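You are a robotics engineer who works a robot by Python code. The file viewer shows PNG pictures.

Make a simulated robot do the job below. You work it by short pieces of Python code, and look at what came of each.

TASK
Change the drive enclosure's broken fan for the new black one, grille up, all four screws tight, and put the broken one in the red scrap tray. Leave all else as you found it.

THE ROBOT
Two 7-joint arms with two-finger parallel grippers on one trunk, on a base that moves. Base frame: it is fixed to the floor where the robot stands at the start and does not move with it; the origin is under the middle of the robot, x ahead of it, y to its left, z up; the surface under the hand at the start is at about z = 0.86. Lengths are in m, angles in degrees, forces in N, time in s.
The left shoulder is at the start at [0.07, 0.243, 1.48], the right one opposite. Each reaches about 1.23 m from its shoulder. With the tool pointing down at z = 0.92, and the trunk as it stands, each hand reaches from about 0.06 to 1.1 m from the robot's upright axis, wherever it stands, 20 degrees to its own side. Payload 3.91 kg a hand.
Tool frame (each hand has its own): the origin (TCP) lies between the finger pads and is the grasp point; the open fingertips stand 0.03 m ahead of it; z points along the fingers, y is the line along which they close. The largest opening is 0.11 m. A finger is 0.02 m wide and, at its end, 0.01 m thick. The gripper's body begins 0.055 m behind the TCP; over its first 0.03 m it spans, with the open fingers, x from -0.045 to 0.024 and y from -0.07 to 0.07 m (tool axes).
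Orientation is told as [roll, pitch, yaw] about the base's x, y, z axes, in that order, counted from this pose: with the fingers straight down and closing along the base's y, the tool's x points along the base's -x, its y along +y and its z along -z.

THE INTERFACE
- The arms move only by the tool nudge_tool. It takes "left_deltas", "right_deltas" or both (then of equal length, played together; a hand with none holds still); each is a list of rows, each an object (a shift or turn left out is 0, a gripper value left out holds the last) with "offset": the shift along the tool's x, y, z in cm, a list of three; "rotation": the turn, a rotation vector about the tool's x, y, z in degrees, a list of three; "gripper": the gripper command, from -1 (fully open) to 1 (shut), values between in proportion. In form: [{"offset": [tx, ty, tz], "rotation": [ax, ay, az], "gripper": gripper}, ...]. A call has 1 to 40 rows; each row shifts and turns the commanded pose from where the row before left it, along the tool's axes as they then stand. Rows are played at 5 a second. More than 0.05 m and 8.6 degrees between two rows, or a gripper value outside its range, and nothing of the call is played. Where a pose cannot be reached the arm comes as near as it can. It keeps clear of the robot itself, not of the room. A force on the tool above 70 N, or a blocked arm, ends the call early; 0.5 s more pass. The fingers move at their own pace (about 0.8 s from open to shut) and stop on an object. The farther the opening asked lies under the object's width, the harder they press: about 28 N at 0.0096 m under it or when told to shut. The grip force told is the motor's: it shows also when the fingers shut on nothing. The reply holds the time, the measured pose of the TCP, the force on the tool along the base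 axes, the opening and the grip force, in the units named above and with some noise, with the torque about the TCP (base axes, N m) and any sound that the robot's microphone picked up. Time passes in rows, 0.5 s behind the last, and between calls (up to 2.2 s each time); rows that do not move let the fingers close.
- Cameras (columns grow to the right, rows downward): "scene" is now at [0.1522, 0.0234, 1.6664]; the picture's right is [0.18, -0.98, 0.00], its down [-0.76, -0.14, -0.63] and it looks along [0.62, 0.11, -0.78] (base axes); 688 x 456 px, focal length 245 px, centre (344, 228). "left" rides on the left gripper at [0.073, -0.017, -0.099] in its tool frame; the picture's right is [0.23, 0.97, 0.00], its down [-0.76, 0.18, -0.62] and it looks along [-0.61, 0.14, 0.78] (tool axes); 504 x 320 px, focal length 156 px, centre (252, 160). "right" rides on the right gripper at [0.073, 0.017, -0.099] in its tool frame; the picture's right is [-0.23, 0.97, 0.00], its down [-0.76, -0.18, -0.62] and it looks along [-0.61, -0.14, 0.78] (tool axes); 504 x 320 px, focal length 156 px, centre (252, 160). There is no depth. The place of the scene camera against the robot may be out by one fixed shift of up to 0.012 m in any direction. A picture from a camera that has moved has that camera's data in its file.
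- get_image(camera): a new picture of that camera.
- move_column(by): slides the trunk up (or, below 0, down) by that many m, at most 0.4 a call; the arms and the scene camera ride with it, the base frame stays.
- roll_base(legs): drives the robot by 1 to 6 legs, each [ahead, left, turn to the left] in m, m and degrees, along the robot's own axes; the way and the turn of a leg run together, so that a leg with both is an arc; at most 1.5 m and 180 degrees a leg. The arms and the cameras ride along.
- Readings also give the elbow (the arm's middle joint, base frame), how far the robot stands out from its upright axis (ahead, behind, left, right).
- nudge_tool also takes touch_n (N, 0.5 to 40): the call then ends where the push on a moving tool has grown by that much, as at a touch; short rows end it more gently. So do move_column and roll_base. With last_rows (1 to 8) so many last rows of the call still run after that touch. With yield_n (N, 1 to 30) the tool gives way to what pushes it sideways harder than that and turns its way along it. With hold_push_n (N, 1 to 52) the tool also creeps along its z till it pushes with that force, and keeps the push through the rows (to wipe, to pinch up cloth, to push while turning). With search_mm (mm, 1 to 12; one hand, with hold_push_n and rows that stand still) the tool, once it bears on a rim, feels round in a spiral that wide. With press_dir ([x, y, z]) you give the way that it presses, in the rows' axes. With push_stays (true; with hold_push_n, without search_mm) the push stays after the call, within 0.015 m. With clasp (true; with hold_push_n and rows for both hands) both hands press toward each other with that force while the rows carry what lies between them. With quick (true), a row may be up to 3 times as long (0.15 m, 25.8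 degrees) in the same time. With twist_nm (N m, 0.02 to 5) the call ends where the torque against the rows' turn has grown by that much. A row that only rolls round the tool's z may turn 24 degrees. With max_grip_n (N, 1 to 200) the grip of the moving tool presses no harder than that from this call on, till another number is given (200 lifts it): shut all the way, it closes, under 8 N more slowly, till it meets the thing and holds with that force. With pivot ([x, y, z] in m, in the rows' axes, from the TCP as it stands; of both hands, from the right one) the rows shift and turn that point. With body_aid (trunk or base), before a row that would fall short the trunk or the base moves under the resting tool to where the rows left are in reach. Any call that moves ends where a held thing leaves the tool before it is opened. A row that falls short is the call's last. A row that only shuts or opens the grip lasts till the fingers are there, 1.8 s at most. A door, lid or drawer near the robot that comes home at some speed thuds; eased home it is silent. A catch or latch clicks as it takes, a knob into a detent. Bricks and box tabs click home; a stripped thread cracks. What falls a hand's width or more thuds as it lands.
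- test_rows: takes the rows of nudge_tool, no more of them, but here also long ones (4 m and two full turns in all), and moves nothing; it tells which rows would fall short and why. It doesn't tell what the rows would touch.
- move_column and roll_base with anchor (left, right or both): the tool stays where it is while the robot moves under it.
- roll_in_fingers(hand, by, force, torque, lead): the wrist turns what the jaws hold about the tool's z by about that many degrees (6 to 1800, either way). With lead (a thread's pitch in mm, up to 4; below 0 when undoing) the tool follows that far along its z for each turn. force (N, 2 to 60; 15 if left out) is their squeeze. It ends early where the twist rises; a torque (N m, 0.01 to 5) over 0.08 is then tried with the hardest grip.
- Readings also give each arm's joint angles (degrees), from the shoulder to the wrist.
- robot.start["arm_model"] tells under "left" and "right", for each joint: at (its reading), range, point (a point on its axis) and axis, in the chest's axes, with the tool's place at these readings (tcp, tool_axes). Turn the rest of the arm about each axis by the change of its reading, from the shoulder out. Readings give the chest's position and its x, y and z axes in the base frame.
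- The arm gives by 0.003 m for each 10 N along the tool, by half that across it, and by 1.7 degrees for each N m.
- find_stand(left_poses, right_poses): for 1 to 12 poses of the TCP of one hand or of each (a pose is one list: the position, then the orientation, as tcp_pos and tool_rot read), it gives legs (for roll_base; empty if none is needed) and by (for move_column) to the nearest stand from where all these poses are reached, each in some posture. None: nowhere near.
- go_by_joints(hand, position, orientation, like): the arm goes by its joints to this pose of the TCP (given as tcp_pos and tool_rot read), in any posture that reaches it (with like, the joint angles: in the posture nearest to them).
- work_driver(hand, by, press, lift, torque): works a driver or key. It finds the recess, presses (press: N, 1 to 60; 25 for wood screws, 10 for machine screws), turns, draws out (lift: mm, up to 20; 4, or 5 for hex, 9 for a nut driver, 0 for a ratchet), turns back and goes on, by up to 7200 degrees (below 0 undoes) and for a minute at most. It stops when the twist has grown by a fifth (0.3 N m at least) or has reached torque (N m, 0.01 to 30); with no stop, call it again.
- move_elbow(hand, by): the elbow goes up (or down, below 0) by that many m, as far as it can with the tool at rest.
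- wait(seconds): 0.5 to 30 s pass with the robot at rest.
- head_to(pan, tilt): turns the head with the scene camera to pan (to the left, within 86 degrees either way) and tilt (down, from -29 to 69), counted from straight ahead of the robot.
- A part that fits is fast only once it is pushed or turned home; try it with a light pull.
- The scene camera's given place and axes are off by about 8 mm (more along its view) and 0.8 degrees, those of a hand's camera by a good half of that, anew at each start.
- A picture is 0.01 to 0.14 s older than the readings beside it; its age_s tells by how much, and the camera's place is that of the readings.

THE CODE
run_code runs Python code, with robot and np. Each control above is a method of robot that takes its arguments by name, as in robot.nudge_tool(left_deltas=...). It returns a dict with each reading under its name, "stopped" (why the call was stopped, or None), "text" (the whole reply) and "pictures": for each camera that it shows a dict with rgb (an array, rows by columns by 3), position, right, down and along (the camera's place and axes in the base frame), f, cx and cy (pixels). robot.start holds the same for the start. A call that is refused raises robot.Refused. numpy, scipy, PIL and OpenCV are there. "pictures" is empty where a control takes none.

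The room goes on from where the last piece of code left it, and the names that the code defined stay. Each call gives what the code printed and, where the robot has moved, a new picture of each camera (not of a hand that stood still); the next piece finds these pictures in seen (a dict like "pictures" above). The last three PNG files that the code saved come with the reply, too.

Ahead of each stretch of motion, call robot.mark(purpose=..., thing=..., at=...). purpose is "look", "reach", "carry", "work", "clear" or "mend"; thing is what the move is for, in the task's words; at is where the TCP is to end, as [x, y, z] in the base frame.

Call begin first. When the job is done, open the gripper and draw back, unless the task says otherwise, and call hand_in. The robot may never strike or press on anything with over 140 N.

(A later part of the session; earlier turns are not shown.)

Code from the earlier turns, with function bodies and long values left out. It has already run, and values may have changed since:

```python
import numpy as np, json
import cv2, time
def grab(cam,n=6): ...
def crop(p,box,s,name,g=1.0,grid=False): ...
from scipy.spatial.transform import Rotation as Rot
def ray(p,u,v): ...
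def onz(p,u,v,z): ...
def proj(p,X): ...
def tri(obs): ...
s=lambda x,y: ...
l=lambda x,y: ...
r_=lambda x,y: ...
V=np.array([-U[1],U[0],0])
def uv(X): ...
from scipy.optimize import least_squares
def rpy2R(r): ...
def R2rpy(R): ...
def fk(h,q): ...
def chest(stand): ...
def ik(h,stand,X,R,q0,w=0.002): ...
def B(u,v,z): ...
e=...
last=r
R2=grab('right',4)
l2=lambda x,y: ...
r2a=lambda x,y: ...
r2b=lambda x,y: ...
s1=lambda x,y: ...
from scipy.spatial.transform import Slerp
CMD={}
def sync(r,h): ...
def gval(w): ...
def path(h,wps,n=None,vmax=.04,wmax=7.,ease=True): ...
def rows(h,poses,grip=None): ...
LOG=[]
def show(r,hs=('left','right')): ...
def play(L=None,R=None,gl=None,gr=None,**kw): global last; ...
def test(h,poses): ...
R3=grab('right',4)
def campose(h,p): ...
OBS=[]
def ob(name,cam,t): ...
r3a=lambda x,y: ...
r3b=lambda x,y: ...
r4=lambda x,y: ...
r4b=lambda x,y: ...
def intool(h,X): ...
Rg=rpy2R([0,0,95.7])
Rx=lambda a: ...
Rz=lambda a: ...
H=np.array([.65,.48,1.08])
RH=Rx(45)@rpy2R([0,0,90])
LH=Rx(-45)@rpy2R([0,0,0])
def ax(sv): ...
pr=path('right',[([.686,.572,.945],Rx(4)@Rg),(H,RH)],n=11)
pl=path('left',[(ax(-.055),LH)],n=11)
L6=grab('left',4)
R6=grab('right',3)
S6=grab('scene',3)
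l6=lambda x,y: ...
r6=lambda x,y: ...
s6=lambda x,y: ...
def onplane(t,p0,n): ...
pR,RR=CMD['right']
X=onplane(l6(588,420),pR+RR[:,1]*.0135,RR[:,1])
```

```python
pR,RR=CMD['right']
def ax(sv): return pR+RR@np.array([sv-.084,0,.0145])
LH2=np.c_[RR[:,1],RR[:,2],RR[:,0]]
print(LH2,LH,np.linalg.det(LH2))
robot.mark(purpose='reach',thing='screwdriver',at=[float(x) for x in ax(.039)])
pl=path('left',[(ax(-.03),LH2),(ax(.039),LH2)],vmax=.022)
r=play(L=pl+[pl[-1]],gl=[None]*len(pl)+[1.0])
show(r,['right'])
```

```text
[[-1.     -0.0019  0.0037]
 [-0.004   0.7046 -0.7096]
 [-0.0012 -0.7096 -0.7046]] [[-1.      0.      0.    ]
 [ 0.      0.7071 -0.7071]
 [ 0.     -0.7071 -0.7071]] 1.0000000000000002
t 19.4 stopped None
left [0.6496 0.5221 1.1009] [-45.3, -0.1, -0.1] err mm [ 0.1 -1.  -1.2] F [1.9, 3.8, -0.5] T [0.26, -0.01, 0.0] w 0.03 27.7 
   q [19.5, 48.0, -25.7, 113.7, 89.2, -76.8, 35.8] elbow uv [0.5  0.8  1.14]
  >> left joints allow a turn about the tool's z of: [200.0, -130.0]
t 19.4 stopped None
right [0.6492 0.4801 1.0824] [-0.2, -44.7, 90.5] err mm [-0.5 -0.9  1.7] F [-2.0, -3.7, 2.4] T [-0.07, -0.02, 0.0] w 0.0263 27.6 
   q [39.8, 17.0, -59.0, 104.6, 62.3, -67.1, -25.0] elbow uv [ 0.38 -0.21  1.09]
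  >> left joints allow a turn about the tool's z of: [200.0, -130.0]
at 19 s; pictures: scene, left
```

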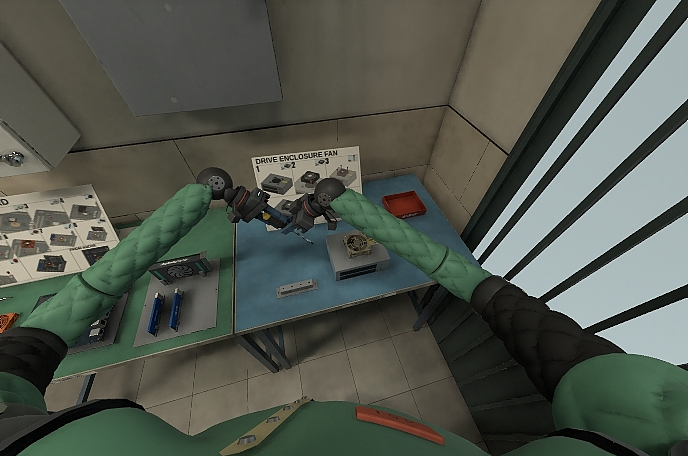

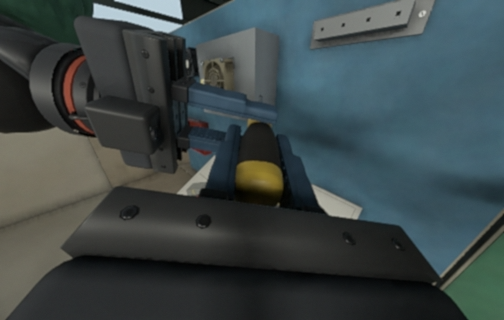

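```python
HAND=dict(R=(CMD['right'][0].copy(),CMD['right'][1].copy()),L=(CMD['left'][0].copy(),CMD['left'][1].copy()))
FC=np.array([.674,.26,.967])
RW=Rz(17.8)@RH; PW=FC-.125*V+np.array([0,0,.045])
robot.mark(purpose='carry',thing='screwdriver to the fan screws',at=[.696,.304,1.158])
pR,RR=CMD['right']
pr=[(pR,RR)]*2+path('right',[(pR-RR[:,2]*.055,RR),([.672,.28,1.10],Rz(10)@RH),(PW,RW)],vmax=.035)
gr=[gval(.06)]*5+list(np.linspace(gval(.06),gval(.085),len(pr)-5))
RL=rpy2R([0,0,0])
pl=[tuple(CMD['left'])]*7+path('left',[([.675,.42,1.16],Rx(-22)@RL),([.696,.304,1.158],RL)],vmax=.03)
print(len(pr),len(pl))
n=max(len(pr),len(pl));gr=gr+[None]*(n-len(gr))
pr+= [pr[-1]]*(n-len(pr)); pl+=[pl[-1]]*(n-len(pl))
for a,b in zip(pl,pr): print((a[0]+a[1][:,2]*.168).round(3),a[0].round(3),b[0].round(3))
print(robot.test_rows(left_deltas=rows('left',pl),right_deltas=rows('right',pr))['text'])
```

```text
16 17
[0.65  0.404 0.984] [0.65  0.523 1.102] [0.65  0.481 1.081]
[0.65  0.404 0.984] [0.65  0.523 1.102] [0.65  0.481 1.081]
[0.65  0.404 0.984] [0.65  0.523 1.102] [0.65  0.471 1.096]
[0.65  0.404 0.984] [0.65  0.523 1.102] [0.65  0.449 1.118]
[0.65  0.404 0.984] [0.65  0.523 1.102] [0.651 0.423 1.119]
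[0.65  0.404 0.984] [0.65  0.523 1.102] [0.653 0.393 1.117]
[0.65  0.404 0.984] [0.65  0.523 1.102] [0.658 0.36  1.114]
[0.653 0.398 0.988] [0.653 0.512 1.112] [0.663 0.328 1.109]
[0.659 0.388 0.997] [0.659 0.489 1.131] [0.669 0.296 1.103]
[0.665 0.377 1.004] [0.665 0.465 1.147] [0.674 0.268 1.097]
[0.671 0.366 1.007] [0.671 0.44  1.157] [0.681 0.241 1.086]
[0.676 0.355 1.003] [0.676 0.415 1.16 ] [0.688 0.214 1.072]
[0.681 0.343 0.998] [0.681 0.389 1.16 ] [0.695 0.189 1.054]
[0.686 0.331 0.995] [0.686 0.361 1.16 ] [0.703 0.164 1.034]
[0.691 0.318 0.992] [0.691 0.333 1.159] [0.71  0.148 1.019]
[0.695 0.308 0.99 ] [0.695 0.313 1.158] [0.712 0.141 1.012]
[0.696 0.304 0.99 ] [0.696 0.304 1.158] [0.712 0.141 1.012]
every row is in reach
at 19 s; pictures: scene
```

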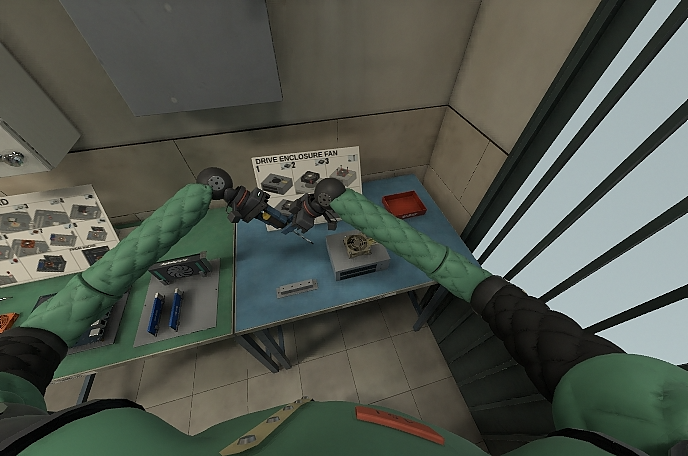

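```python
def predict(h,poses,r=None):
    r=r or last
    q=np.array(r[h+'_joint angles'],float);c=np.array(r['chest position']);Rc=np.array(r['chest axes']).T
    out=[]
    for X,R in poses:
        Xc=Rc.T@(X-c);Rl=Rc.T@R
        for it in range(4):
            def e(q):
                p,rr,_=fk(h,q);return np.r_[p-Xc,.3*Rot.from_matrix(rr@Rl.T).as_rotvec()]
            e0=e(q);J=np.array([(e(q+np.eye(7)[i]*.01)-e0)/.01 for i in range(7)]).T
            q=q-np.linalg.pinv(J)@e0
        out.append((q.copy(),uv(Rc@fk(h,q)[2][3]+c)))
    return out
o=predict('right',pr);print(o[0],o[-1])
print(predict('left',pl)[-1])
if min(x[1][1] for x in o)>-.35:
    r=play(L=pl,R=pr,gr=gr)
```

```text
(array([ 40.1429,  16.1653, -59.1229, 102.6037,  62.7463, -66.9134, -25.8004]), array([ 0.3799, -0.2078,  1.0882])) (array([ 36.3944,  39.2467, -49.0882,  94.5479,  93.8475, -77.1193, -72.1458]), array([ 0.2461, -0.3756,  1.1426]))
(array([  51.6162,   24.897 ,  -57.0536,  107.3287,   59.253 , -111.3514,   66.1368]), array([0.6741, 0.5426, 1.1838]))
at 19 s; pictures: none, as the robot has not moved
```

```python
def between(h,r0,r1,n=8):
    p0=np.array(r0[h+'_tcp_pos']);p1=np.array(r1[h+'_tcp_pos']);sl=Slerp([0,1],Rot.from_matrix([rpy2R(r0[h+'_tool_rot']),rpy2R(r1[h+'_tool_rot'])]))
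    return [(p0+(p1-p0)*t,sl(t).as_matrix()) for t in np.linspace(0,1,n)]
for h in('right','left'):
  for i in range(len(LOG)-1):
    o=predict(h,between(h,LOG[i],LOG[i+1]),LOG[i])[-1]
    print(h,i,o[1].round(3),uv(np.array(LOG[i+1][h+'_elbow'])).round(3))
for yaw,tilt,d,z in[(17.8,45,.125,.045),(17.8,30,.12,.04),(40,40,.125,.045),(55,40,.125,.045),(-20,40,.125,.045)]:
    D=Rz(yaw)@np.array([0,1,0.]);RW=Rz(yaw)@Rx(tilt)@rpy2R([0,0,90]);PW=FC-d*D+np.array([0,0,z])
    o=predict('right',path('right',[(PW,RW)]))[-1];print(yaw,tilt,uv(PW).round(3),'wrist',uv(PW-.19*RW[:,2]).round(3),o[0].round(0),o[1].round(3))
```

```text
right 0 [ 0.497 -0.035  1.139] [ 0.51  -0.057  1.16 ]
right 1 [ 0.503 -0.032  1.146] [ 0.502 -0.043  1.142]
right 2 [ 0.381 -0.21   1.092] [ 0.375 -0.214  1.09 ]
right 3 [ 0.38  -0.208  1.089] [ 0.375 -0.214  1.09 ]
left 0 [0.485 0.924 1.316] [0.48  0.931 1.325]
left 1 [0.486 0.926 1.314] [0.48  0.931 1.325]
left 2 [0.499 0.837 1.176] [0.494 0.845 1.184]
left 3 [0.496 0.796 1.136] [0.496 0.805 1.143]
17.8 45 [ 0.721 -0.083  1.012] wrist [ 0.721 -0.218  1.146] [ 37.  40. -50.  95.  94. -76. -72.] [ 0.247 -0.379  1.147]
17.8 30 [ 0.721 -0.078  1.007] wrist [ 0.721 -0.173  1.172] [ 42.  40. -57.  98.  82. -78. -63.] [ 0.269 -0.388  1.17 ]
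40 40 [ 0.768 -0.074  1.012] wrist [ 0.815 -0.187  1.158] [ 47.  32. -57.  83.  94. -91. -90.] [ 0.34  -0.346  1.171]
55 40 [ 0.797 -0.058  1.012] wrist [ 0.871 -0.155  1.158] [  52.   27.  -62.   75.   94.  -99. -102.] [ 0.396 -0.313  1.187]
-20 40 [ 0.645 -0.057  1.012] wrist [ 0.57  -0.154  1.158] [ 25.  48. -48. 116.  64. -57. -23.] [ 0.137 -0.404  1.14 ]
at 19 s; pictures: none, as the robot has not moved
```

```python
robot.mark(purpose='clear',thing='screwdriver',at=[0.712,0.141,1.012])
r=robot.move_elbow(hand='right',by=-0.06);last=r;show(r)
o=predict('right',pr);print(o[-1],min(x[1][1] for x in o))
if min(x[1][1] for x in o)>-.34:
    robot.mark(purpose='carry',thing='screwdriver to the fan screws',at=[.696,.304,1.158])
    r=play(L=pl,R=pr,gr=gr)
```

```text
t 20.3 stopped None
left [0.6495 0.5252 1.1024] [-44.9, -0.1, -0.2] err mm [-0.   2.1  0.3] F [1.6, 3.5, 0.2] T [0.46, 0.04, 0.01] w 0.0296 27.8 
   q [19.6, 48.0, -25.9, 113.7, 89.1, -77.0, 35.8] elbow uv [0.49 0.8  1.14]
right [0.6489 0.4803 1.0824] [-0.4, -44.6, 90.5] err mm [-0.8 -0.7  1.7] F [-1.7, -2.8, 2.1] T [-0.23, -0.06, 0.03] w 0.0263 28.0 
   q [31.2, 10.7, -48.0, 104.5, 56.3, -76.9, -31.2] elbow uv [ 0.34 -0.15  1.03]
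(array([ 28.7825,  32.5358, -35.4586,  94.4079,  85.5421, -86.9282, -72.3945]), array([ 0.235 , -0.3205,  1.0856])) -0.3205477886582483
t 26.8 stopped None
left [0.697  0.3051 1.1599] [-0.5, -0.2, -0.2] err mm [1.  1.1 1.9] F [0.3, -0.4, -0.9] T [-0.02, -0.04, -0.01] w 0.0288 27.9 
   q [61.0, 29.7, -68.9, 109.3, 67.4, -102.3, 71.9] elbow uv [0.71 0.57 1.26]
right [0.7116 0.1409 1.01  ] [0.4, -45.2, 107.3] err mm [-0.6 -0.1 -2. ] F [-0.6, -0.6, 0.1] T [0.0, 0.0, -0.01] w 0.085 0.0 
   q [27.9, 33.2, -35.1, 96.6, 85.4, -86.6, -71.2] elbow uv [ 0.23 -0.32  1.08]
  >> left joints allow a turn about the tool's z of: [250.0, -100.0]
  >> right joints allow a turn about the tool's z of: [250.0, -100.0]
at 27 s; pictures: scene, right, left
```

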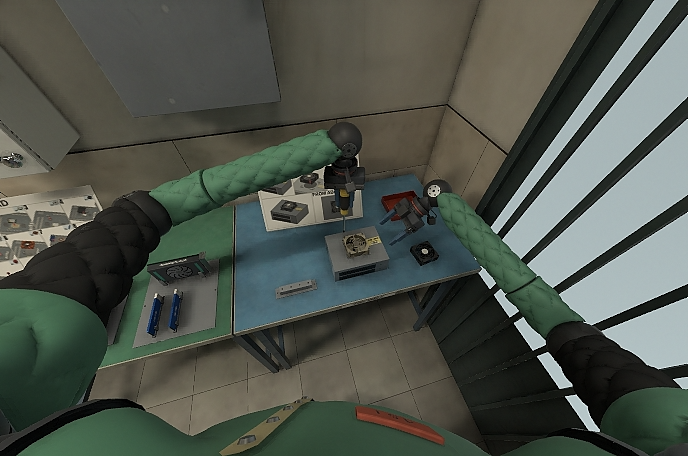

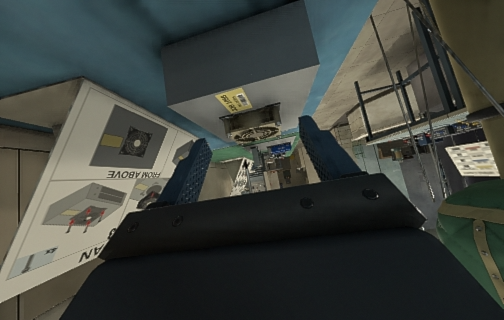

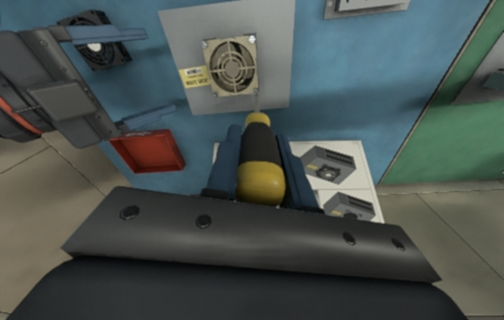

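```python
L7=grab('left',6);R7=grab('right',6);S7=grab('scene',4)
for h,p in(('left',L7),('right',R7)):
    Rt=rpy2R(last[h+'_tool_rot']);print(h,Rt.T@(p['position']-last[h+'_tcp_pos']))
crop(L7,(190,25,290,135),10,'a.png',.9)
crop(R7,(210,95,300,190),12,'b.png',.7)
crop(S7,(320,170,395,280),10,'c.png',.7)
```

```text
left [ 0.0726 -0.0182 -0.0974]
right [ 0.0729  0.018  -0.0995]
at 27 s; pictures: a.png, b.png, c.png
```

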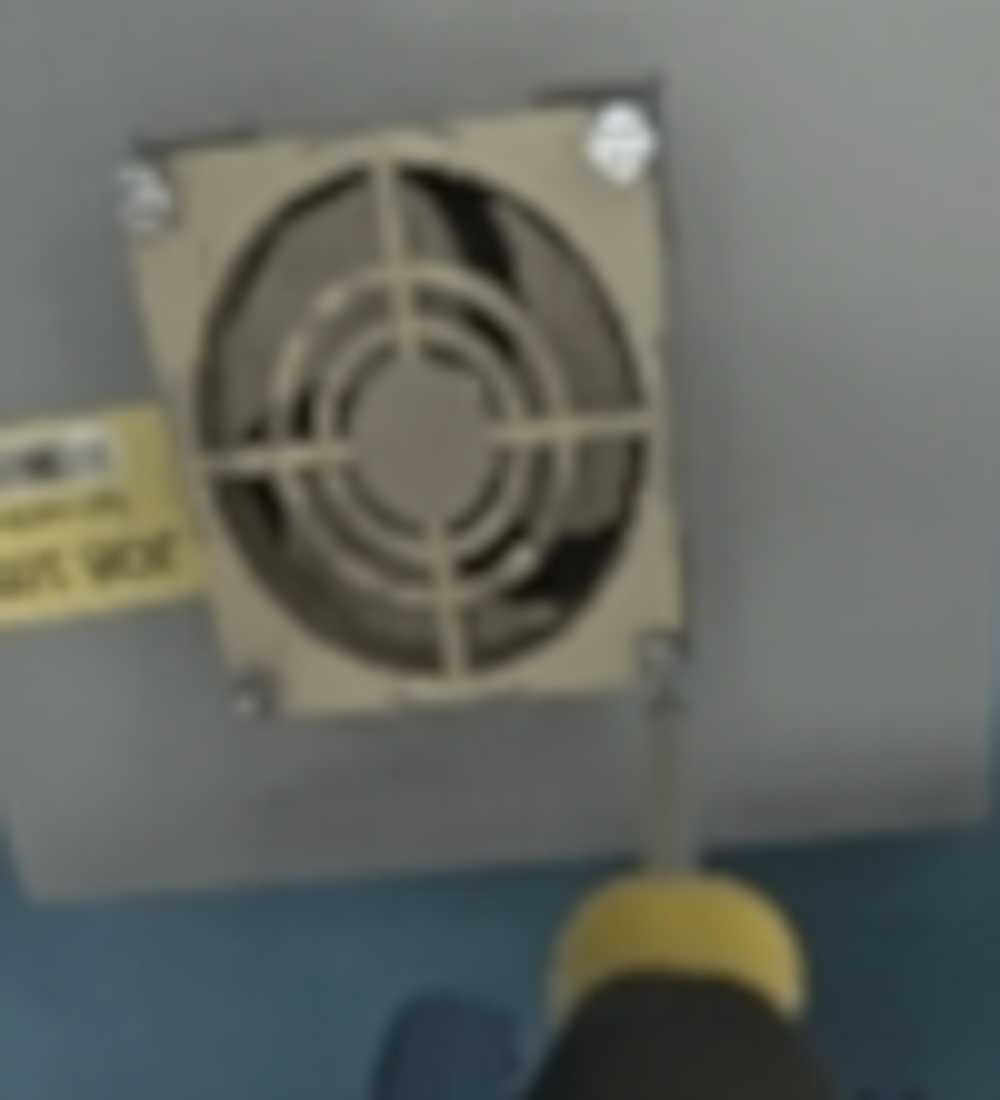

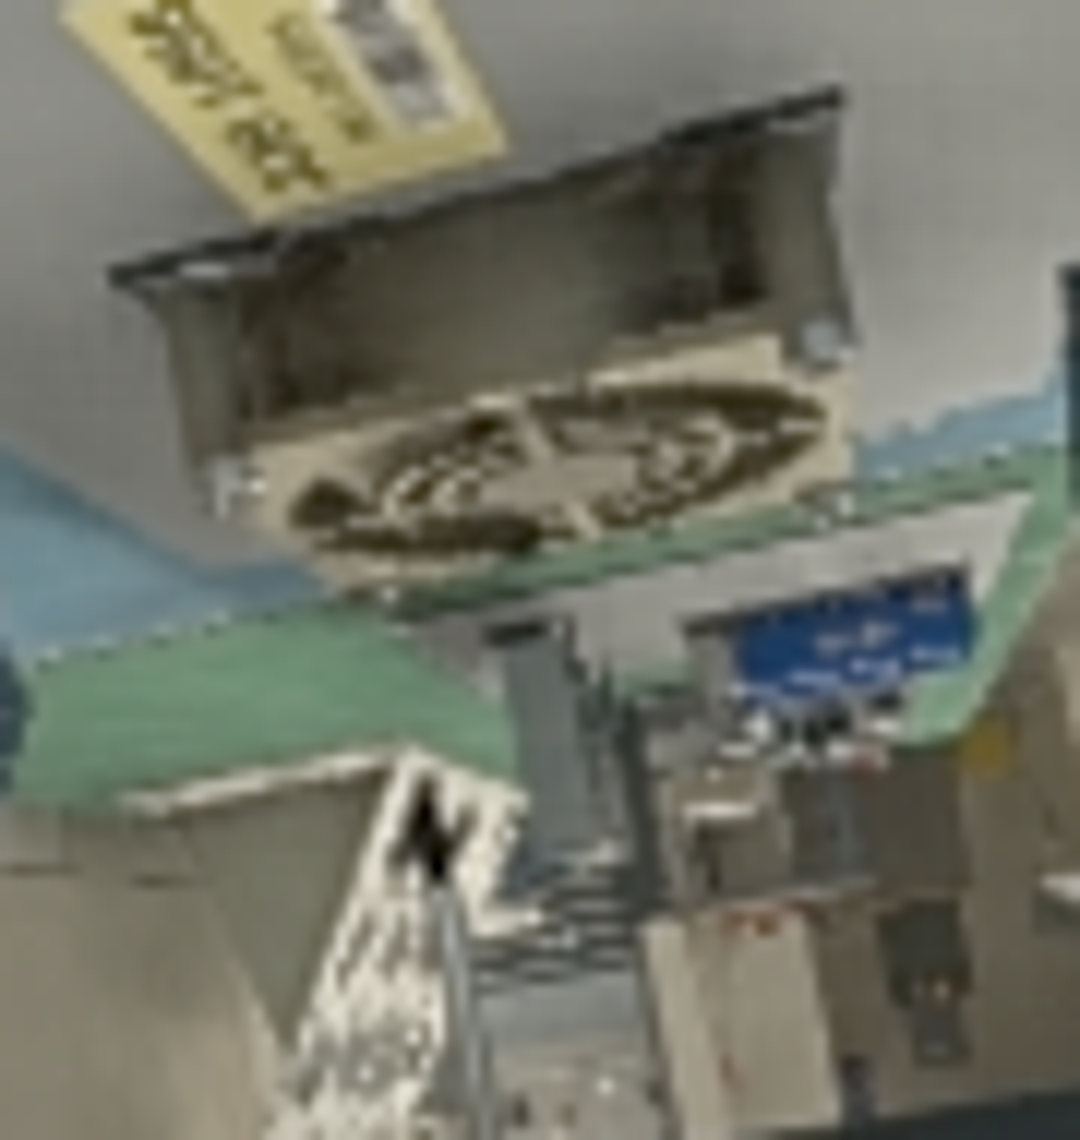

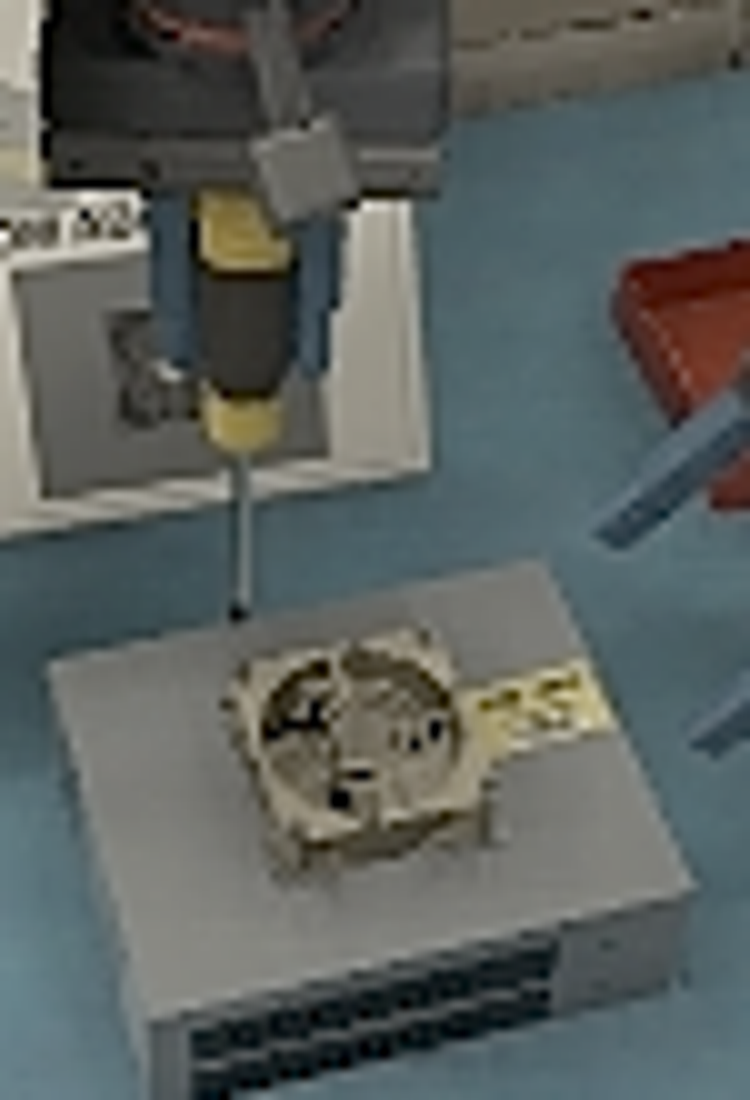

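```python
for i in range(3):
    r=robot.wait(seconds=.5);last=r
    for h in('left','right'):
        p=robot.get_image(camera=h)['pictures'][h];Rt=rpy2R(r[h+'_tool_rot'])
        print(h,r[h+'_tcp_pos'],r[h+'_tool_rot'],p['position'],Rt.T@(p['position']-r[h+'_tcp_pos']),Rt.T@p['along'],Rt.T@p['right'])
print(L7['position'],R7['position'],CMD['left'][0],CMD['right'][0])
crop(L7,(150,0,420,130),5,'a.png',.9)
crop(R7,(150,0,340,140),6,'b.png',.7)
crop(R3,(110,0,400,160),4,'c.png',.8)
```

```text
left [0.6969, 0.3049, 1.16] [-0.5, -0.2, -0.2] [0.6239 0.2878 1.2573] [ 0.0726 -0.0182 -0.0974] [-0.6076  0.1419  0.7815] [ 0.2272  0.9738 -0.0001]
right [0.7117, 0.1406, 1.0101] [0.4, -45.2, 107.3] [0.7315 0.019  1.0285] [ 0.0729  0.018  -0.0994] [-0.6055 -0.1422  0.7831] [-0.2275  0.9739  0.0008]
left [0.6959, 0.3036, 1.1601] [-0.5, -0.2, -0.2] [0.6224 0.2888 1.2577] [ 0.0731 -0.0159 -0.0977] [-0.6068  0.1409  0.7823] [0.2263 0.974  0.0003]
right [0.7117, 0.1407, 1.0101] [0.4, -45.2, 107.3] [0.7315 0.0191 1.0285] [ 0.0729  0.018  -0.0994] [-0.6053 -0.1422  0.7832] [-0.2276  0.9737  0.0008]
left [0.6959, 0.3035, 1.1601] [-0.5, -0.2, -0.2] [0.6223 0.2887 1.2577] [ 0.0732 -0.0159 -0.0977] [-0.6068  0.1408  0.7822] [0.2263 0.9741 0.0003]
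right [0.7117, 0.1407, 1.0101] [0.4, -45.2, 107.3] [0.7315 0.0191 1.0285] [ 0.0729  0.018  -0.0994] [-0.6053 -0.1422  0.7832] [-0.2275  0.9738  0.0009]
[0.624  0.288  1.2572] [0.7314 0.0192 1.0285] [0.696 0.304 1.158] [0.7122 0.141  1.012 ]
at 28 s; pictures: scene, a.png, b.png, c.png
```

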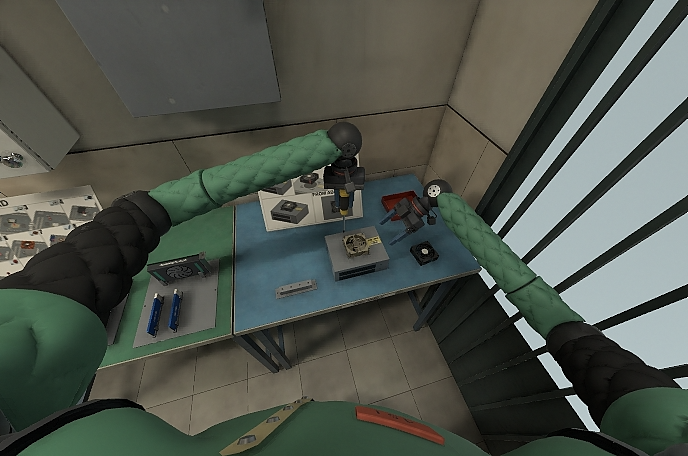

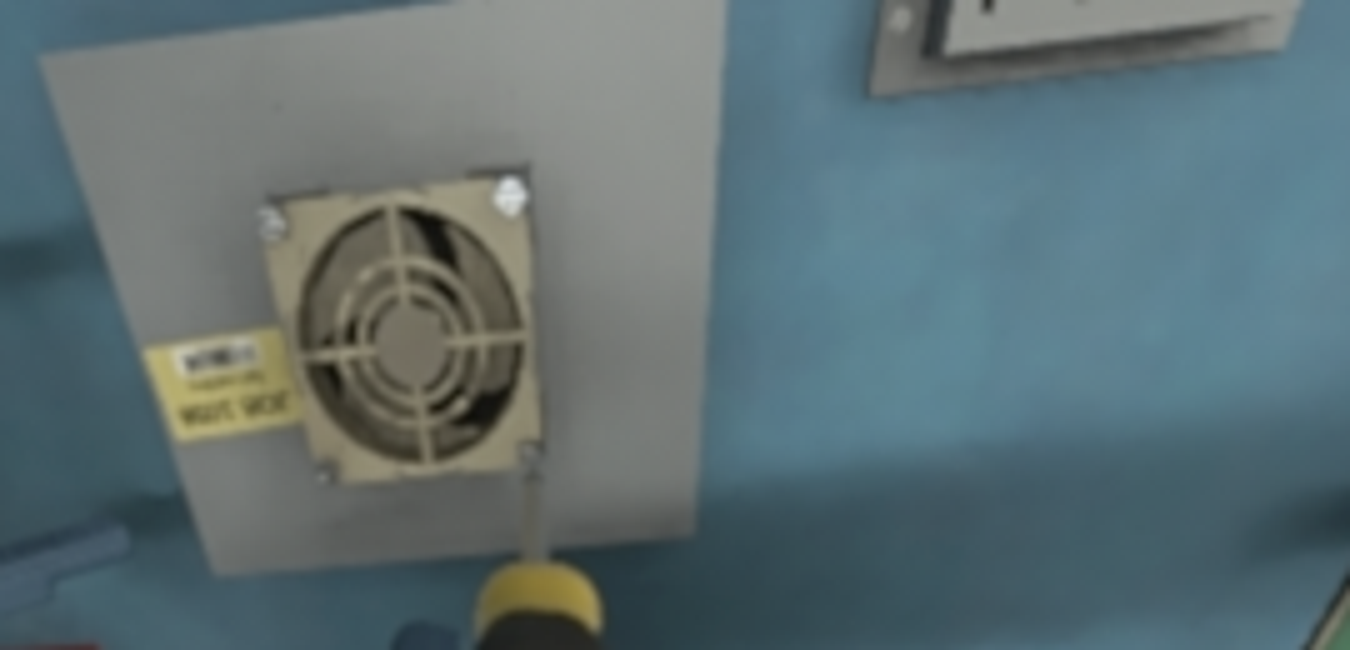

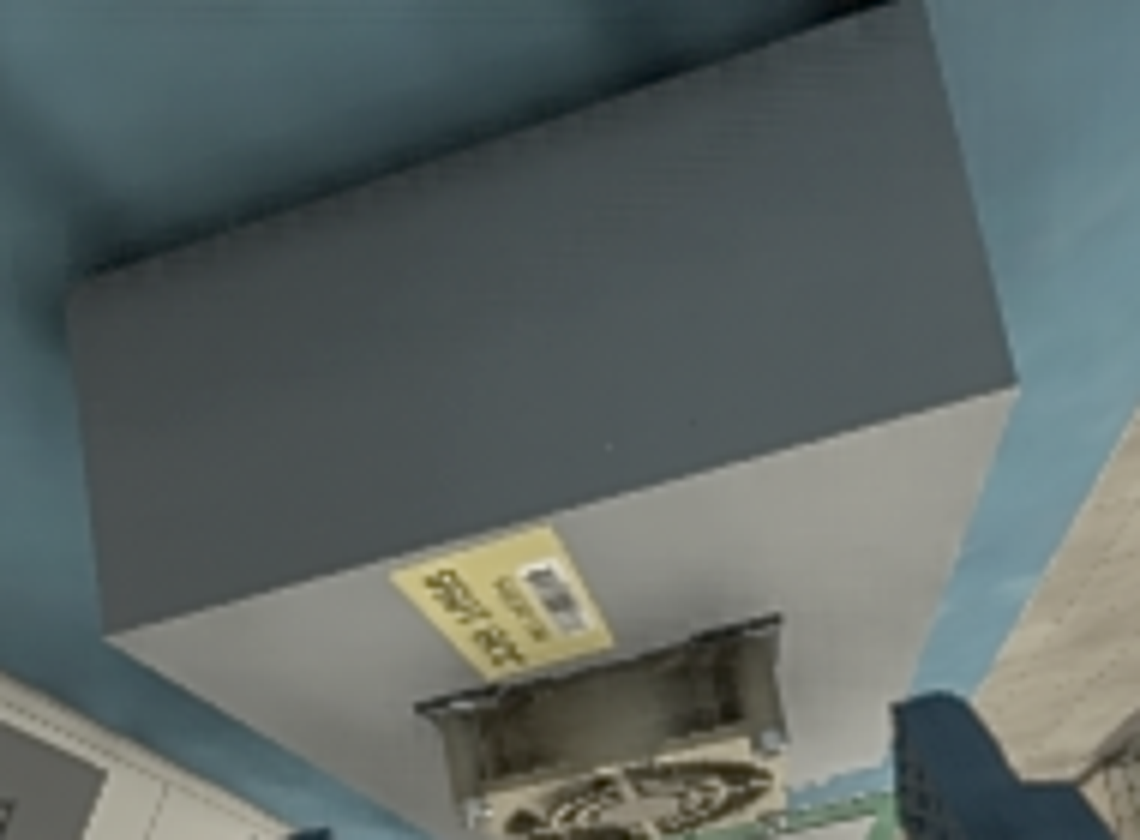

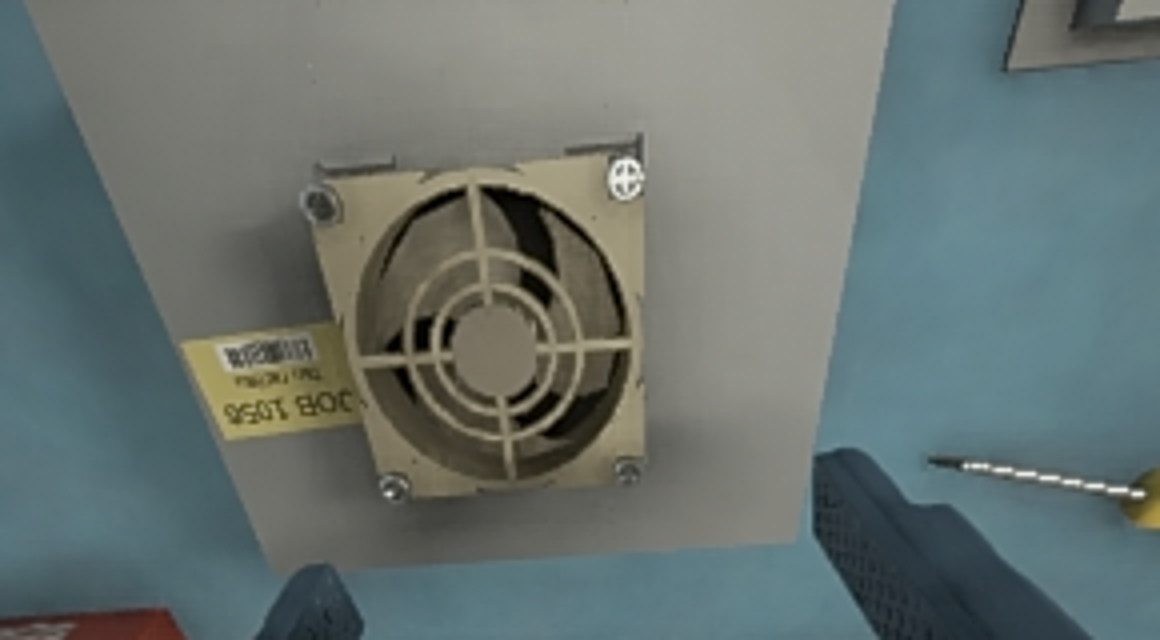

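```python
L8=grab('left',4)
g=lambda p:cv2.cvtColor(p['fl'],cv2.COLOR_RGB2GRAY)
print('shift',cv2.phaseCorrelate(g(L7)[0:110,150:300].astype(np.float64),g(L8)[0:110,150:300].astype(np.float64),cv2.createHanningWindow((150,110),cv2.CV_64F)))
l7=lambda x,y:(L7,190+x/10,25+y/10); r7=lambda x,y:(R7,210+x/12,95+y/12)
l7b=lambda x,y:(L7,150+x/5,y/5); r7b=lambda x,y:(R7,150+x/6,y/6); r3c=lambda x,y:(R3,110+x/4,y/4)
for n,xy in dict(sNR=(142,195),sNL=(620,142),sFR=(250,697),sFL=(660,657),hub=(420,443)).items(): ob(n,'left',l7(*xy))
ob('hub','right',r3a(572,564))
for n,xy in dict(boxNR=(41,57),boxFR=(215,577),boxFL=(694,535),lab1=(143,347),lab2=(183,443),stFR=(870,96)).items(): ob(n,'left',l7b(*xy))
for n,xy in dict(boxNR=(1019,384),boxFR=(103,636),lab1=(551,524),lab2=(389,574),lab3=(490,680),lab4=(614,645)).items(): ob(n,'right',r7b(*xy))
for n,xy in dict(boxFR=(274,574),boxFL=(797,541),lab1=(181,343),lab2=(226,440),stFR=(1006,70)).items(): ob(n,'right',r3c(*xy))
for n,xy in dict(lab1=(36,224),lab2=(183,474),lab3=(554,178)).items(): ob(n,'right',r2a(*xy))
for n,xy in dict(sNR=(826,352),sFR=(232,492),sNL=(824,507),sFL=(382,600)).items(): ob(n,'right',r7(*xy))
ob('card','right',r4(35,785));ob('card','left',l(1029,538))
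ob('boxNL','left',l6(499,66));ob('sNL','left',l6(340,214));ob('sFL','left',l6(351,410))
def corr(p,c,dp=None):
    Rc=np.c_[p['right'],p['down'],p['along']]
    q=dict(p);R=Rc@Rot.from_rotvec(c[3:]).as_matrix()
    q['position']=p['position']+Rc@c[:3]+(0 if dp is None else dp);q['right'],q['down'],q['along']=R.T
    return q
def ba(OBS,verbose=True,extra=None):
    cams=['left','right'];pics=[]
    for o in OBS:
        if not any(o[2] is p for p in pics): pics.append(o[2])
    pid=lambda p:[i for i,x in enumerate(pics) if x is p][0]
    names=sorted({o[0] for o in OBS if sum(k[0]==o[0] for k in OBS)>1})
    O=[(names.index(o[0]),cams.index(o[1]),pid(o[2]),o[3],o[4]) for o in OBS if o[0] in names]
    X0=np.array([tri([(o[2],o[3],o[4]) for o in OBS if o[0]==n])[0] for n in names])
    pc={o[2]:o[1] for o in O}
    def un(x): return x[:12].reshape(2,6),x[12:12+6*len(pics)].reshape(-1,6),x[12+6*len(pics):].reshape(-1,3)
    def f(x):
        c,d,X=un(x);res=[]
        Q={i:corr(pics[i],c[pc[i]]+np.r_[0,0,0,d[i,3:]],d[i,:3]) for i in pc}
        for n,k,i,u,v in O: res+=list((proj(Q[i],X[n])-[u,v])/.3)
        res+=list((c/np.r_[[.003]*3,[np.radians(.35)]*3]).ravel())+list((d/np.r_[[.0008]*3,[np.radians(.06)]*3]).ravel())
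        Pn=dict(zip(names,X))
        for grp in (['sNR','sNL','sFL','sFR'],['nNR','nNL','nFL','nFR']):
            a=[Pn[k] for k in grp]
            for i in range(4):
                res.append((np.linalg.norm(a[i]-a[i-1])-.0715)/.0002);res.append((a[i][2]-a[i-1][2])/.0002)
            res.append((np.linalg.norm(a[0]-a[2])-np.linalg.norm(a[1]-a[3]))/.0002)
        bz=[Pn[k][2] for k in('boxFR','boxFL','boxNR','lab1','lab2','lab3')];res+=list((np.array(bz)-np.mean(bz))/.0003)
        if extra: res+=extra(c,Pn)
        return np.array(res)
    s=least_squares(f,np.r_[np.zeros(12+6*len(pics)),X0.ravel()],x_scale=.001,loss='soft_l1',f_scale=2)
    c,d,X=un(s.x);cov=np.linalg.inv(s.jac.T@s.jac);sd=np.sqrt(np.diag(cov))
    if verbose:
        for k in range(2): print(cams[k],(c[k,:3]*1000).round(1),np.degrees(c[k,3:]).round(2),'sd',(sd[6*k:6*k+3]*1000).round(1),np.degrees(sd[6*k+3:6*k+6]).round(2))
        rr=s.fun[:2*len(O)].reshape(-1,2)*.3;print('rms',rr.std(),[(names[o[0]],o[2],e.round(1)) for o,e in zip(O,rr) if np.abs(e).max()>.7])
        for n,x,e in zip(names,X,un(sd)[2]): print(n,x,(e*1000).round(1))
        print('pic shifts',(d[:,:3]*1000).round(1).tolist())
    Q=[corr(pics[i],c[pc[i]]+np.r_[0,0,0,d[i,3:]],d[i,:3]) if i in pc else None for i in range(len(pics))]
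    return dict(zip(cams,c)),dict(zip(names,X)),(lambda p:Q[pid(p)])
CC,PT,FIX=ba(OBS)
a=l7(665,700);b=r7(420,780)
tip,e=tri([(FIX(L7),a[1],a[2]),(FIX(R7),b[1],b[2])]);print('tip',tip,e,tip-PT['sFL'],intool('left',tip))
```

```text
shift ((-0.47015921053070997, 0.3724993731989983), 0.9703939848296327)
Traceback (most recent call last):
  File "code29", line 54, in <module>
    CC,PT,FIX=ba(OBS)
              ~~^^^^^
  File "code29", line 45, in ba
    s=least_squares(f,np.r_[np.zeros(12+6*len(pics)),X0.ravel()],x_scale=.001,loss='soft_l1',f_scale=2)
  File "code29", line 38, in f
    a=[Pn[k] for k in grp]
       ~~^^^
KeyError: 'nNR'
at 28 s; pictures: none, as the robot has not moved
```

```python
def sh(a,b,box):
    x0,y0,x1,y1=box
    A=g(a)[y0:y1,x0:x1].astype(np.float32);Bm=g(b)[y0:y1,x0:x1].astype(np.float32)
    w=np.eye(2,3,dtype=np.float32);cc,w=cv2.findTransformECC(A,Bm,w,cv2.MOTION_TRANSLATION,(3,100,1e-6),None,1);return w[:,2].round(3)
L9=grab('left',3);R9=grab('right',3)
print('L7-L8',sh(L7,L8,(150,0,300,105)),'L8-L9',sh(L8,L9,(150,0,300,105)),'handle',sh(L7,L8,(225,110,300,200)),'R',sh(R7,R9,(150,0,340,130)))
import inspect
src=None
OBS.append(('nNR','right',R2,45+115/8,10+515/8)) if False else None
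_ba=ba
def addsq(): pass
# single-view points are allowed when they belong to a square group
def ba(OBS,verbose=True,extra=None):
    cams=['left','right'];pics=[]
    for o in OBS:
        if not any(o[2] is p for p in pics): pics.append(o[2])
    pid=lambda p:[i for i,x in enumerate(pics) if x is p][0]
    names=sorted({o[0] for o in OBS if sum(k[0]==o[0] for k in OBS)>1 or o[0] in('nNR','nNL')})
    O=[(names.index(o[0]),cams.index(o[1]),pid(o[2]),o[3],o[4]) for o in OBS if o[0] in names]
    X0=[]
    for n in names:
        oo=[(o[2],o[3],o[4]) for o in OBS if o[0]==n];X0.append(tri(oo)[0] if len(oo)>1 else onz(*oo[0],.885))
    X0=np.array(X0);pc={o[2]:o[1] for o in O}
    def un(x): return x[:12].reshape(2,6),x[12:12+6*len(pics)].reshape(-1,6),x[12+6*len(pics):].reshape(-1,3)
    def f(x):
        c,d,X=un(x);res=[]
        Q={i:corr(pics[i],c[pc[i]]+np.r_[0,0,0,d[i,3:]],d[i,:3]) for i in pc}
        for n,k,i,u,v in O: res+=list((proj(Q[i],X[n])-[u,v])/.3)
        res+=list((c/np.r_[[.003]*3,[np.radians(.35)]*3]).ravel())+list((d/np.r_[[.0008]*3,[np.radians(.06)]*3]).ravel())
        Pn=dict(zip(names,X))
        for grp in (['sNR','sNL','sFL','sFR'],['nNR','nNL','nFL','nFR']):
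            a=[Pn[k] for k in grp]
            for i in range(4):
                res.append((np.linalg.norm(a[i]-a[i-1])-.0715)/.0002);res.append((a[i][2]-a[i-1][2])/.0002)
            res.append((np.linalg.norm(a[0]-a[2])-np.linalg.norm(a[1]-a[3]))/.0002)
        bz=[Pn[k][2] for k in('boxFR','boxFL','boxNR','lab1','lab2','lab3')];res+=list((np.array(bz)-np.mean(bz))/.0003)
        if extra: res+=extra(c,Pn)
        return np.array(res)
    s=least_squares(f,np.r_[np.zeros(12+6*len(pics)),X0.ravel()],x_scale=.001,loss='soft_l1',f_scale=2,max_nfev=40)
    c,d,X=un(s.x);cov=np.linalg.inv(s.jac.T@s.jac);sd=np.sqrt(np.diag(cov))
    if verbose:
        for k in range(2): print(cams[k],(c[k,:3]*1000).round(1),np.degrees(c[k,3:]).round(2),'sd',(sd[6*k:6*k+3]*1000).round(1),np.degrees(sd[6*k+3:6*k+6]).round(2))
        rr=s.fun[:2*len(O)].reshape(-1,2)*.3;print('rms',rr.std(),[(names[o[0]],o[2],e.round(1)) for o,e in zip(O,rr) if np.abs(e).max()>.7])
        for n,x,e in zip(names,X,un(sd)[2]): print(n,x,(e*1000).round(1))
        print('pic shifts',(d[:,:3]*1000).round(1).tolist())
    Q=[corr(pics[i],c[pc[i]]+np.r_[0,0,0,d[i,3:]],d[i,:3]) if i in pc else None for i in range(len(pics))]
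    return dict(zip(cams,c)),dict(zip(names,X)),(lambda p:Q[pid(p)])
CC,PT,FIX=ba(OBS)
a=l7(665,700);b=r7(420,780)
tip,e=tri([(FIX(L7),a[1],a[2]),(FIX(R7),b[1],b[2])]);print('tip',tip,e,tip-PT['sFL'],intool('left',tip))
```

```text
L7-L8 [-0.561  0.407] L8-L9 [ 0.001 -0.   ] handle [0.032 0.025] R [0.06  0.019]
left [-2.8 -2.6  7.9] [-0.3  -0.11 -0.24] sd [1.3 1.7 1.4] [0.19 0.14 0.13]
right [0.7 1.2 0.6] [-0.17 -0.35  0.38] sd [0.8 1.6 1. ] [0.15 0.14 0.12]
rms 0.20498350906466442 [('lab2', 5, array([-0.8, -0.4]))]
boxFL [0.7219 0.3805 0.9357] [1.  1.  1.6]
boxFR [0.7855 0.19   0.9354] [0.9 0.9 1.6]
boxNR [0.6329 0.1405 0.9353] [1.  0.8 1.6]
card [0.7894 0.6383 0.8628] [2.4 2.2 5.5]
hub [0.6784 0.26   0.955 ] [1.7 0.9 6.2]
lab1 [0.7048 0.1659 0.9356] [0.9 0.8 1.6]
lab2 [0.7332 0.177  0.9356] [0.9 0.8 1.6]
lab3 [0.7147 0.2237 0.9356] [0.9 0.9 1.6]
nFL [0.7248 0.0384 0.8859] [0.9 1.  1.8]
nFR [ 0.7557 -0.0261  0.8859] [1.  1.  1.8]
nNL [0.6604 0.0075 0.8859] [0.9 1.  1.8]
nNR [ 0.6913 -0.057   0.8859] [1.  1.  1.8]
sFL [0.7002 0.3057 0.9628] [1.  0.8 1.5]
sFR [0.7226 0.2377 0.9628] [0.9 0.8 1.5]
sNL [0.6324 0.2833 0.9629] [1.  0.8 1.5]
sNR [0.6547 0.2154 0.9628] [0.9 0.8 1.5]
stFR [0.5767 0.4034 0.8666] [1.6 2.6 5.9]
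tip [0.7    0.4573 0.8656] [1.1 1.1 1.9]
pic shifts [[0.1, 0.3, 0.2], [-0.3, -0.3, 0.3], [0.2, 0.1, -0.2], [-0.1, 0.5, -0.5], [0.3, -0.1, -0.2], [-1.3, 0.0, 0.2], [-0.2, -0.0, -0.4], [-0.2, 0.0, -0.1], [1.3, -0.4, 0.7]]
tip [0.6984 0.3063 0.9919] [0.0002, 0.0002] [-0.0018  0.0006  0.0291] [-0.0024  0.0023  0.1661]
at 28 s; pictures: none, as the robot has not moved
```

```python
def C(cam,p): return corr(p,CC[cam])
def topx(p,X,x0,y0,s): return ((proj(p,X)-[x0,y0])*s).round(0)
for dz in(0,.03,.05): print('R shaft pred',topx(FIX(R7),tip+[0,0,dz],210,95,12))
for dz in(0,.05,.1): print('L shaft pred',topx(FIX(L7),tip+[0,0,dz],190,25,10))
SC={k:PT['s'+k].copy() for k in('FL','FR','NR','NL')}
TL=.168
CMD['left']=[np.array([.6962,.3042,1.160]),rpy2R([-.5,-.2,-.2])]
tipnow=tip+[-.001,.0008,0]
TIP=CMD['left'][1].T@(tipnow-CMD['left'][0]);print('TIP',TIP)
robot.mark(purpose='reach',thing='far left fan screw',at=[.699,.304,1.137])
tgt=SC['FL']+[0,0,.006]-RL@TIP
r=play(L=path('left',[(tgt,RL)],vmax=.01))
```

```text
R shaft pred [419. 781.]
R shaft pred [451. 972.]
R shaft pred [ 473. 1102.]
L shaft pred [665. 699.]
L shaft pred [668. 811.]
L shaft pred [673. 976.]
TIP [-0.0006  0.0044  0.1681]
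t 29.7 stopped None
left [0.6988 0.301  1.1373] [0.1, -0.1, -0.2] err mm [-0.8 -0.3  0.4] F [0.4, 0.7, -1.4] T [0.01, 0.02, 0.01] w 0.0288 28.1 
   q [60.1, 29.3, -69.9, 108.1, 65.8, -101.4, 71.3] elbow uv [0.71 0.57 1.25]
  >> left joints allow a turn about the tool's z of: [250.0, -110.0]
at 30 s; pictures: scene, left
```

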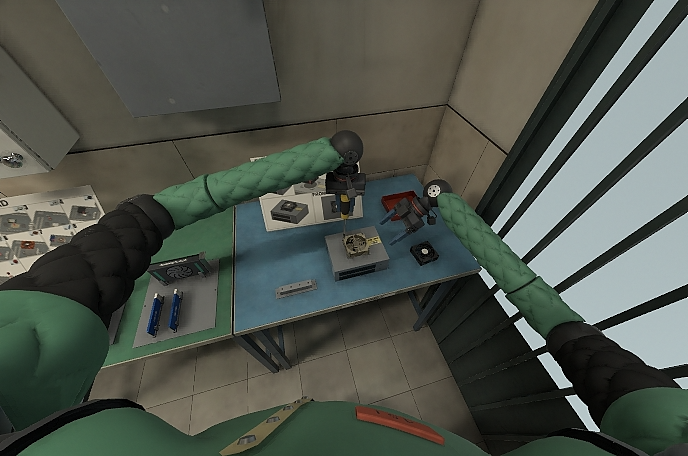

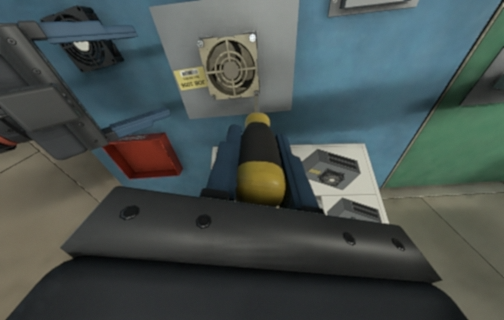

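```python
from PIL import ImageDraw
def over(p,box,s,name,pts=(),lines=(),gam=.8):
    im=crop(p,box,s,name,gam);d=ImageDraw.Draw(im)
    for X in pts:
        x,y=topx(p,X,box[0],box[1],s);d.ellipse([x-3,y-3,x+3,y+3],outline=(255,0,0))
    for a,b in lines:
        d.line([tuple(topx(p,a,box[0],box[1],s)),tuple(topx(p,b,box[0],box[1],s))],fill=(0,255,0))
    im.save(name);return im
L10=grab('left',5);R10=grab('right',5)
RF=FIX(R7)
def rview(p):
    q=dict(RF);q['rgb']=p['rgb'];q['fl']=p['fl'];return q
print(sh(R7,R10,(150,0,340,110)))
over(rview(R10),(222,130,266,185),20,'b.png',pts=[SC['FL'],SC['FL']+[0,0,.006]],lines=[(SC['FL']+[0,0,.02],SC['FL']+[0,0,.05])])
over(C('left',L10),(190,25,290,125),10,'a.png',pts=list(SC.values())+[SC['FL']+[0,0,.006]])
```

```text
[0.105 0.085]
at 30 s; pictures: b.png, a.png
```

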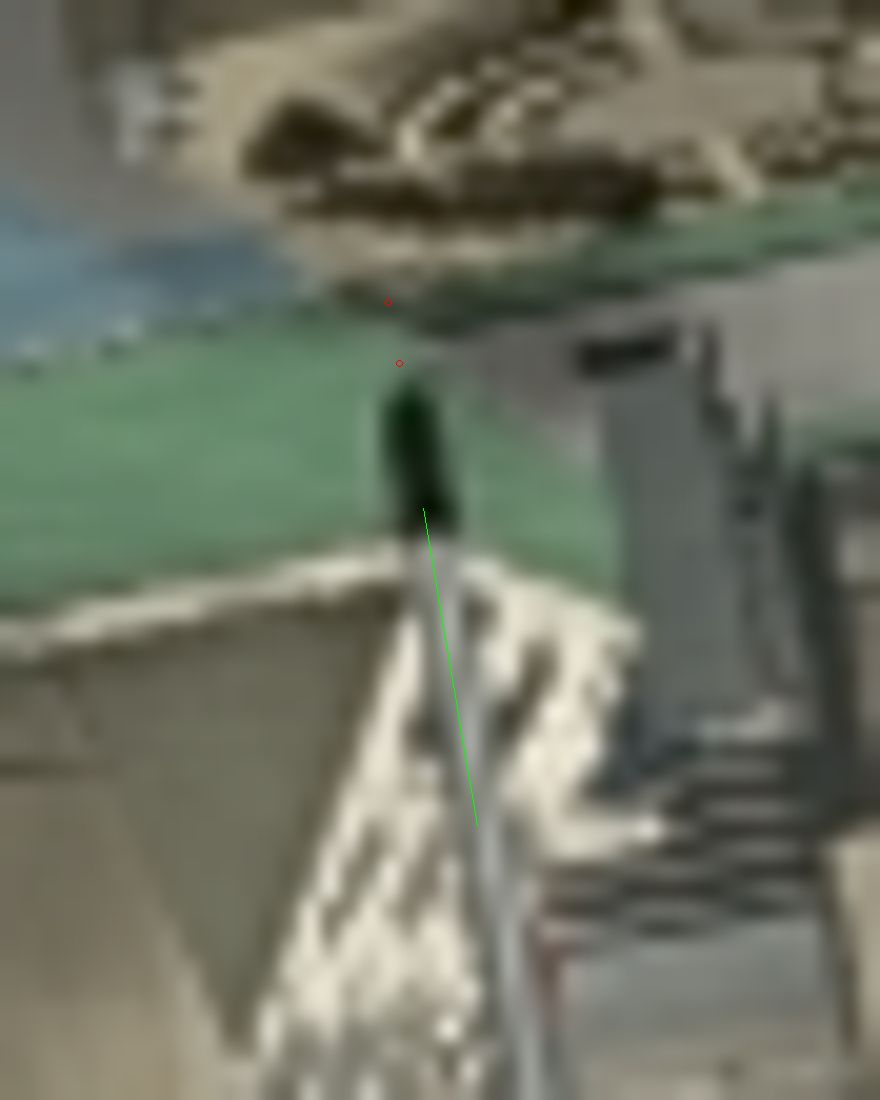

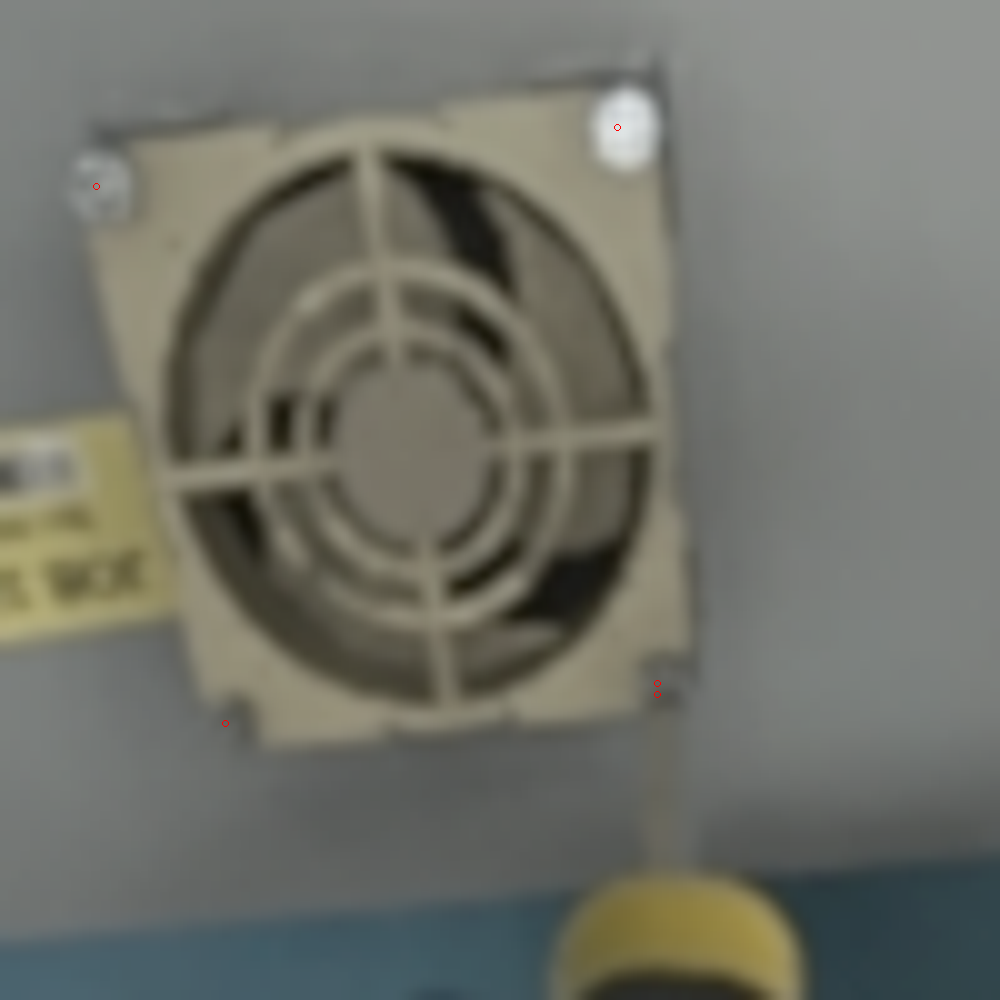

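```python
robot.mark(purpose='work',thing='far left fan screw',at=[.699,.301,1.132])
AIM={'FL':CMD['left'][0].copy()}
r=robot.work_driver(hand='left',by=-1800,press=12,lift=4);last=r;LOG.append(r)
show(r,['left'])
```

```text
t 95.9 stopped None
left [0.6994 0.3066 1.1348] [-0.2, -0.8, 59.1] err mm [-0.2  5.3 -2.1] F [-0.6, -0.2, -1.0] T [0.04, 0.0, -0.01] w 0.029 27.9 
   q [45.9, 22.9, -52.6, 108.2, 52.4, -114.2, 122.0] elbow uv [0.65 0.54 1.15]
  >> turned: -1058.0
at 96 s; pictures: scene, left
```

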